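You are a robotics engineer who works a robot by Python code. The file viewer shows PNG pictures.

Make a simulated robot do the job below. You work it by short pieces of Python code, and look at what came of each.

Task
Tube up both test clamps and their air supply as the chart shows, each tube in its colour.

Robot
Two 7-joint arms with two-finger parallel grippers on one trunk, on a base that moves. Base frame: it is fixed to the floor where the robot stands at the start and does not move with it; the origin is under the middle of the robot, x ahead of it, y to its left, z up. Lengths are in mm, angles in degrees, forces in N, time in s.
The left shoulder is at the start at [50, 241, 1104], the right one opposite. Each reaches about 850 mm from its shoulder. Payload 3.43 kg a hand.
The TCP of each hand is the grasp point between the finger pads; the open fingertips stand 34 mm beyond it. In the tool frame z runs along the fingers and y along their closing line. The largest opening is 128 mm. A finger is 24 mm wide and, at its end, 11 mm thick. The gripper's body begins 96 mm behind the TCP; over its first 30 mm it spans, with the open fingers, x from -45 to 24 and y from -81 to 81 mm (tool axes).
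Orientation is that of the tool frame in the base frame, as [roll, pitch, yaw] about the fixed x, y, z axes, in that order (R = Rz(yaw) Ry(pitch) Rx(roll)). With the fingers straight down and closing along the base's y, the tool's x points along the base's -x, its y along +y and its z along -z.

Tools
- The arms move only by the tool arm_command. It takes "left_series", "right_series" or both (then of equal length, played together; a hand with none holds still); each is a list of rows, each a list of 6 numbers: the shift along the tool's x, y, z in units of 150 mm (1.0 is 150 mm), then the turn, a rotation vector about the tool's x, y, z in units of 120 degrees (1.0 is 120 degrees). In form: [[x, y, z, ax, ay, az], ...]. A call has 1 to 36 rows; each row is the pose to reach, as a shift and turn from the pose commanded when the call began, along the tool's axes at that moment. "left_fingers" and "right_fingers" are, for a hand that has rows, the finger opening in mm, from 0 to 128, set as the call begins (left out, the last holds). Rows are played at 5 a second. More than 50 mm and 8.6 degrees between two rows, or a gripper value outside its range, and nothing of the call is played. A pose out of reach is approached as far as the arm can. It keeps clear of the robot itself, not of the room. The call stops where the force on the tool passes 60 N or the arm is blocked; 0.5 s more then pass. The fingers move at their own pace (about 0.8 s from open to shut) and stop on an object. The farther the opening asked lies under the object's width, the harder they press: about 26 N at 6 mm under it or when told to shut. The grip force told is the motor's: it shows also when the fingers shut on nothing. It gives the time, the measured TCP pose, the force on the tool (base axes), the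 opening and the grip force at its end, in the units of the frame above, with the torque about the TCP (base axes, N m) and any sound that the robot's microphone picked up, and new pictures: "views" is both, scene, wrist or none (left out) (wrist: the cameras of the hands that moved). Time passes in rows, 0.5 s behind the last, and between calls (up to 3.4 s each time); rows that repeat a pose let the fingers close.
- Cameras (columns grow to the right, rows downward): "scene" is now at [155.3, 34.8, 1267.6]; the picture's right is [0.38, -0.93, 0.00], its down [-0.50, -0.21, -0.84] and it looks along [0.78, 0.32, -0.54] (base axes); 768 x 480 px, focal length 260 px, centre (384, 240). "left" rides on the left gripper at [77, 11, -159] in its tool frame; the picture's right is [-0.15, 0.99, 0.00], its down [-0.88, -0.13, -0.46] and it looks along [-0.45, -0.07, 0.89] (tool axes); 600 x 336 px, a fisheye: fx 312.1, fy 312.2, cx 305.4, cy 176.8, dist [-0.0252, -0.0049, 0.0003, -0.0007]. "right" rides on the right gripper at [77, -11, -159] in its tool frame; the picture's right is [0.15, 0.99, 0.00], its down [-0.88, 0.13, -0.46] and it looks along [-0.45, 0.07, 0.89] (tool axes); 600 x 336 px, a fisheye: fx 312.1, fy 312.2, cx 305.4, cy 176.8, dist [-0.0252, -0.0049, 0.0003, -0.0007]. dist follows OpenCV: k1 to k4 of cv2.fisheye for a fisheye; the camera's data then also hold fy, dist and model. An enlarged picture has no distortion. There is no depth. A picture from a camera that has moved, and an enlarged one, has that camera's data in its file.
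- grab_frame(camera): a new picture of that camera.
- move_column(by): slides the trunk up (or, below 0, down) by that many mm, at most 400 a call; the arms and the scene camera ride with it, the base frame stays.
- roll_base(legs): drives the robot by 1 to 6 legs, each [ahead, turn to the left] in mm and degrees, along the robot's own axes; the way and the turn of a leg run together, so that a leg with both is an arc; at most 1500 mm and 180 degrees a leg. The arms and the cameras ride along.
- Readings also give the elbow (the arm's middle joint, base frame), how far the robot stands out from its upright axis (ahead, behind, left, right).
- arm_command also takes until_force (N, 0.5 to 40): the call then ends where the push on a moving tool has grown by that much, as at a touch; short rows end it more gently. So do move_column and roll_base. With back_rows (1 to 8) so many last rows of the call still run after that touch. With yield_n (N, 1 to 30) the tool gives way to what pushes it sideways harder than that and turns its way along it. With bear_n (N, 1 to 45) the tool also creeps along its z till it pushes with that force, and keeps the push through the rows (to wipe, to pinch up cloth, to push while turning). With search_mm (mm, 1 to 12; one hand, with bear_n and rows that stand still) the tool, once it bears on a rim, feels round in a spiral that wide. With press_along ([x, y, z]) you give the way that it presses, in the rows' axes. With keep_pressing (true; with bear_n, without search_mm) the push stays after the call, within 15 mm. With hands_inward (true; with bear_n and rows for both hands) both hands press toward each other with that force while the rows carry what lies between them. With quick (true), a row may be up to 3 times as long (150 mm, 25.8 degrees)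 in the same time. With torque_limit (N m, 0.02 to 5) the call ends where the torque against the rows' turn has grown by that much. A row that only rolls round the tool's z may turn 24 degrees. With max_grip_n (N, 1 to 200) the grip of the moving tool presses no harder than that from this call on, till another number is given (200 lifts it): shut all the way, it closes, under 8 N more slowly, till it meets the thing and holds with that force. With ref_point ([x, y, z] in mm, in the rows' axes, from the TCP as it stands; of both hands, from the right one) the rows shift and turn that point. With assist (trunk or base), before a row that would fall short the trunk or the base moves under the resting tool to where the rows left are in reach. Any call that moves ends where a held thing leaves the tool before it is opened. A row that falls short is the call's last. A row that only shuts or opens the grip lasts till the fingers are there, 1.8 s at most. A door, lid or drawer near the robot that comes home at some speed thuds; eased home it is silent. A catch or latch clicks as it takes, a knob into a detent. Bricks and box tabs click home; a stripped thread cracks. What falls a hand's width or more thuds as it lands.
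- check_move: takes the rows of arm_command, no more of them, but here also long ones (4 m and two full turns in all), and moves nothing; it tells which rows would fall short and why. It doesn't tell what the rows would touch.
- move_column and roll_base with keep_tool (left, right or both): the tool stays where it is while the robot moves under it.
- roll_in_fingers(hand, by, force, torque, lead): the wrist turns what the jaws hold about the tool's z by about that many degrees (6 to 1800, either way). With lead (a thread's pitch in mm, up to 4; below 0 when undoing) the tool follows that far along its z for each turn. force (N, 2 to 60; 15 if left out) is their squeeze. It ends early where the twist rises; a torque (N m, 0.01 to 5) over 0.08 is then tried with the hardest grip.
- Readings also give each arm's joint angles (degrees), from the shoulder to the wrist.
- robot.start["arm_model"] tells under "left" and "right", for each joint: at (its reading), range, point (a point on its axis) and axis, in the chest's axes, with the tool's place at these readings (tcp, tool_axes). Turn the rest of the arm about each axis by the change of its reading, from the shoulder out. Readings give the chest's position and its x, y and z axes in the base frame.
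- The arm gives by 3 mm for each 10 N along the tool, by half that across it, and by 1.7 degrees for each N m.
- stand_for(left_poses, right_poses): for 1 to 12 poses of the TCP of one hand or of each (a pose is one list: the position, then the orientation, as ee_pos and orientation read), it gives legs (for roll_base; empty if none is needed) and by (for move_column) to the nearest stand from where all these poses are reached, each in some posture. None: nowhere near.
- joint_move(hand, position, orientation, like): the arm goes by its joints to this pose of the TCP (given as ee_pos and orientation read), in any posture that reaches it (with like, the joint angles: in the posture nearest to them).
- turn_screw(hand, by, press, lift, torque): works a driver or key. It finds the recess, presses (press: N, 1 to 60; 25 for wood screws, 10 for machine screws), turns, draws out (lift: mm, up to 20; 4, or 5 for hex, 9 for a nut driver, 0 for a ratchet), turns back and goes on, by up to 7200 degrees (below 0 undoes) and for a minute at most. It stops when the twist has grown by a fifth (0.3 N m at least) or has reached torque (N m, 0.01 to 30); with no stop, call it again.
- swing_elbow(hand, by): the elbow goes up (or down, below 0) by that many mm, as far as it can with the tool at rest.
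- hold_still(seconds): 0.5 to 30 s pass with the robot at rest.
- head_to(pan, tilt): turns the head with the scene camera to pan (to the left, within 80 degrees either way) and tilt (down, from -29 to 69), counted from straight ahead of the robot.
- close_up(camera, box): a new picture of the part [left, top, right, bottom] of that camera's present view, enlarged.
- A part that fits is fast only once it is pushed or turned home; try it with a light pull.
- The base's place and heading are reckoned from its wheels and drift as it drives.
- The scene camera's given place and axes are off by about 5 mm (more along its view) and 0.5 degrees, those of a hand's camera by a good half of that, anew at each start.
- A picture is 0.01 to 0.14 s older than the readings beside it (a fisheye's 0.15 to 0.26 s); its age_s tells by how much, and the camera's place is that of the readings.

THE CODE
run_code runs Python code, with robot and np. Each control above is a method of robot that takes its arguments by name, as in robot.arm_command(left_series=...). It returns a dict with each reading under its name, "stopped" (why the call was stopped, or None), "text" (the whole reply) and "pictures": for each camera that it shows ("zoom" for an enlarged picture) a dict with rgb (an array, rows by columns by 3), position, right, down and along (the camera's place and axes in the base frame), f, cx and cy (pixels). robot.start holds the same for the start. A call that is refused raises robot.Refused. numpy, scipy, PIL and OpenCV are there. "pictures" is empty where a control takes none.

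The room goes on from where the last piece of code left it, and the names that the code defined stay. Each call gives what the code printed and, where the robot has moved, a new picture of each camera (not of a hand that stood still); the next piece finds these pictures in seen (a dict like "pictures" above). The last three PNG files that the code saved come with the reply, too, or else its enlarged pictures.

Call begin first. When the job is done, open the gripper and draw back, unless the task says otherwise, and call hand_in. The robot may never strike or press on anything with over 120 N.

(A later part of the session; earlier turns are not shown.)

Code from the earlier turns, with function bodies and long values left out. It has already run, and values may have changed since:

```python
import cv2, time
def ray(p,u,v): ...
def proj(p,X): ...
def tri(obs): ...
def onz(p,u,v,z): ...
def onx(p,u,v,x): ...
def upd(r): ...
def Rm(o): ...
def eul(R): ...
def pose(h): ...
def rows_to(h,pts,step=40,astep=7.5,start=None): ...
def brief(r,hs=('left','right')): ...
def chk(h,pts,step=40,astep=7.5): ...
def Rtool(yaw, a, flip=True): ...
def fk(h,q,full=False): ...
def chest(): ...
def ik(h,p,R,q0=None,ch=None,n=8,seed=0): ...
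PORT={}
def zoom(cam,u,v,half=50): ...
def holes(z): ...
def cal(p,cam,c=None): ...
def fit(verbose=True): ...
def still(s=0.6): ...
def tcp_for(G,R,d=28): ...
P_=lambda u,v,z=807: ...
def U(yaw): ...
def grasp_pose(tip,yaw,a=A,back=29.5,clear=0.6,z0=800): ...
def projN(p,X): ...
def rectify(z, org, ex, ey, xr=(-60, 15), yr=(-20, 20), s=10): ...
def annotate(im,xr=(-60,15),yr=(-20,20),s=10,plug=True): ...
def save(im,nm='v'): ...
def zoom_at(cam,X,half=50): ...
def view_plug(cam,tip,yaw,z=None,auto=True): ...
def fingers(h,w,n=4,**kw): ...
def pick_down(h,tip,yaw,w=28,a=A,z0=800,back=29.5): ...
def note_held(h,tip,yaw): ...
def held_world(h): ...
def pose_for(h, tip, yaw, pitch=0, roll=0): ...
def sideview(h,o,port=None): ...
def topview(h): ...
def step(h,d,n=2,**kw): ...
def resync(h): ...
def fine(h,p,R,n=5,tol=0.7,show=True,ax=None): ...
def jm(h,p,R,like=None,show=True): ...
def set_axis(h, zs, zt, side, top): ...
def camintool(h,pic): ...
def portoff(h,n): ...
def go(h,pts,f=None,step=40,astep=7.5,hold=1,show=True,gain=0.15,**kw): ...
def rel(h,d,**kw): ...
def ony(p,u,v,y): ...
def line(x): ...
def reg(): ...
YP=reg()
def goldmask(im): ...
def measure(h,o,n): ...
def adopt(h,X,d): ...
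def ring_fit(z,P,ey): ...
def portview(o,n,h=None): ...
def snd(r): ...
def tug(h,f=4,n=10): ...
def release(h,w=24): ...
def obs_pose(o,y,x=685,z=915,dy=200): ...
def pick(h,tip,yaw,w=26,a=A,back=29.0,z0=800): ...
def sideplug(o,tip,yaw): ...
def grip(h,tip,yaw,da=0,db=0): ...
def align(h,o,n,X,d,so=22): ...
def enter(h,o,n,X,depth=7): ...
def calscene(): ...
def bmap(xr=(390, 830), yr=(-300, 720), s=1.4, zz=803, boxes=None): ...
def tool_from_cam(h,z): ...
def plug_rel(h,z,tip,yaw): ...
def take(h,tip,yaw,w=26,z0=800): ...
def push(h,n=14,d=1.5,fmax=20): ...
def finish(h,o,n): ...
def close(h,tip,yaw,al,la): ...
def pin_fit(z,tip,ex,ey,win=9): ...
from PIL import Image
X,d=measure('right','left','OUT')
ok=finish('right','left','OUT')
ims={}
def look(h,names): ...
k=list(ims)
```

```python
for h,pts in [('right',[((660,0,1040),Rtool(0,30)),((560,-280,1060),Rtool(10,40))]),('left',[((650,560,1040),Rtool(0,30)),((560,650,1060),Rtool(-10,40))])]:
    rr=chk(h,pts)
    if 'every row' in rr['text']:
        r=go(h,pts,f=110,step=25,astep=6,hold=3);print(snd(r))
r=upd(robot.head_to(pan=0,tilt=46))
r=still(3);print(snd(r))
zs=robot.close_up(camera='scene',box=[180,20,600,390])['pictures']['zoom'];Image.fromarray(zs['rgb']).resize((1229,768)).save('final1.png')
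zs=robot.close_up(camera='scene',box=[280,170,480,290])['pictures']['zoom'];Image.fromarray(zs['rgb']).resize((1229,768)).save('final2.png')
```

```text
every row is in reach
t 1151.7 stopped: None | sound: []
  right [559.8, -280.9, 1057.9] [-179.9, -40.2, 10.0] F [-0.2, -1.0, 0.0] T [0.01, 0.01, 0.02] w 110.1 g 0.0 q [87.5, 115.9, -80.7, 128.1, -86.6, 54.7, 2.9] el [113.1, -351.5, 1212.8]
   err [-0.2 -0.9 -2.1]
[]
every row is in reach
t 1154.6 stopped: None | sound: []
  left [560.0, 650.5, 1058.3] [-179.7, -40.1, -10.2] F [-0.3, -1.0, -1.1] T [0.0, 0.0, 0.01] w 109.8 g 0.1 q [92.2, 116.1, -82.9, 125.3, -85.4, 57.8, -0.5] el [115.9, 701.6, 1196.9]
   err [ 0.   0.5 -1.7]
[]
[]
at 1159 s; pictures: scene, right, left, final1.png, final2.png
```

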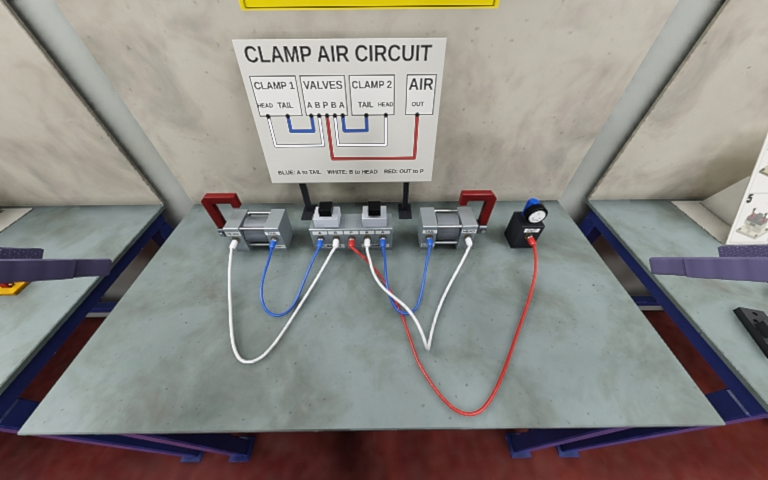

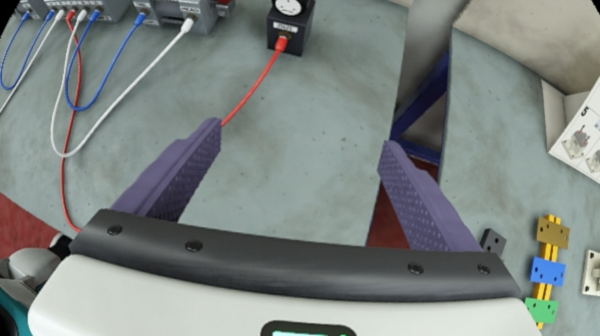

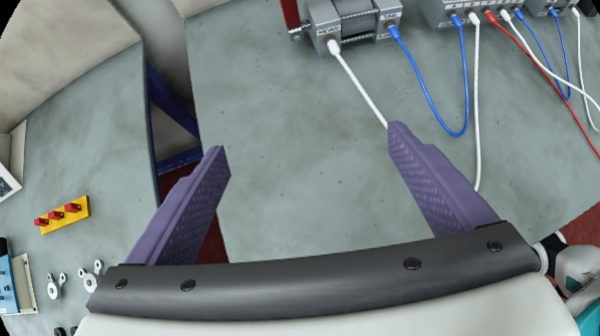

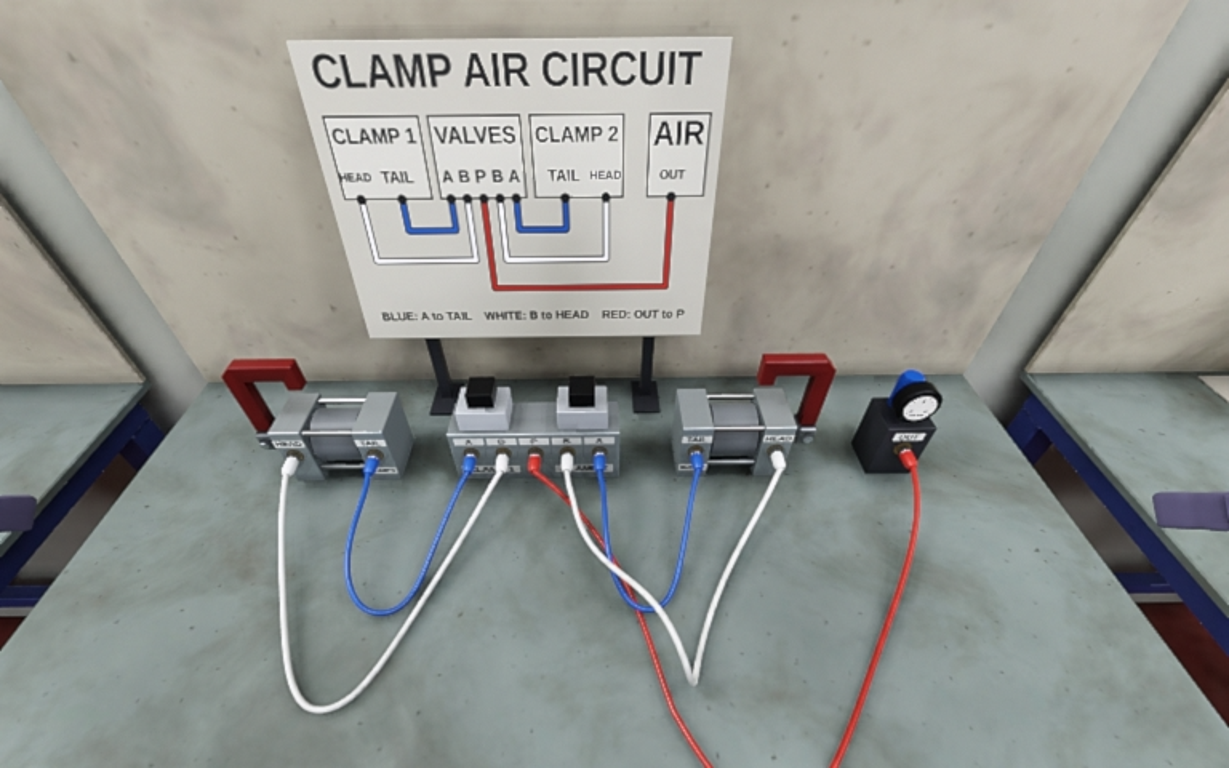

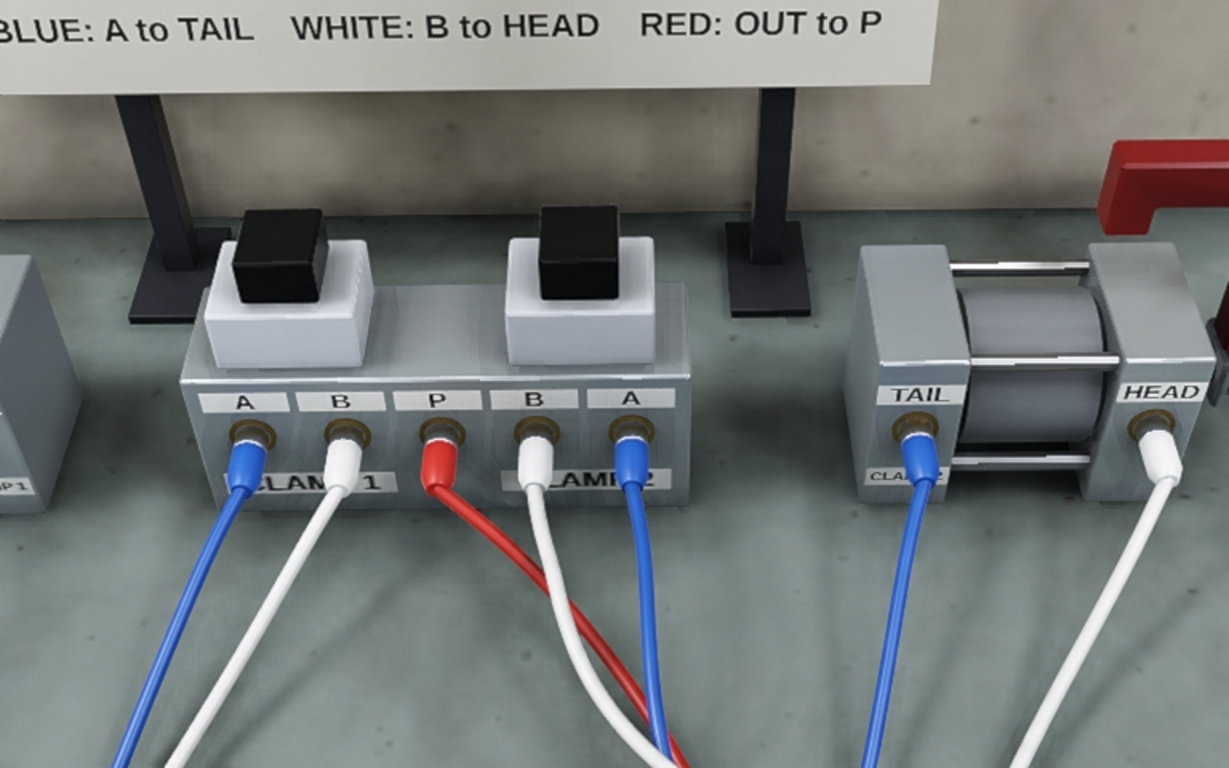

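Request:
hand_in()

```text
Handed in.
```

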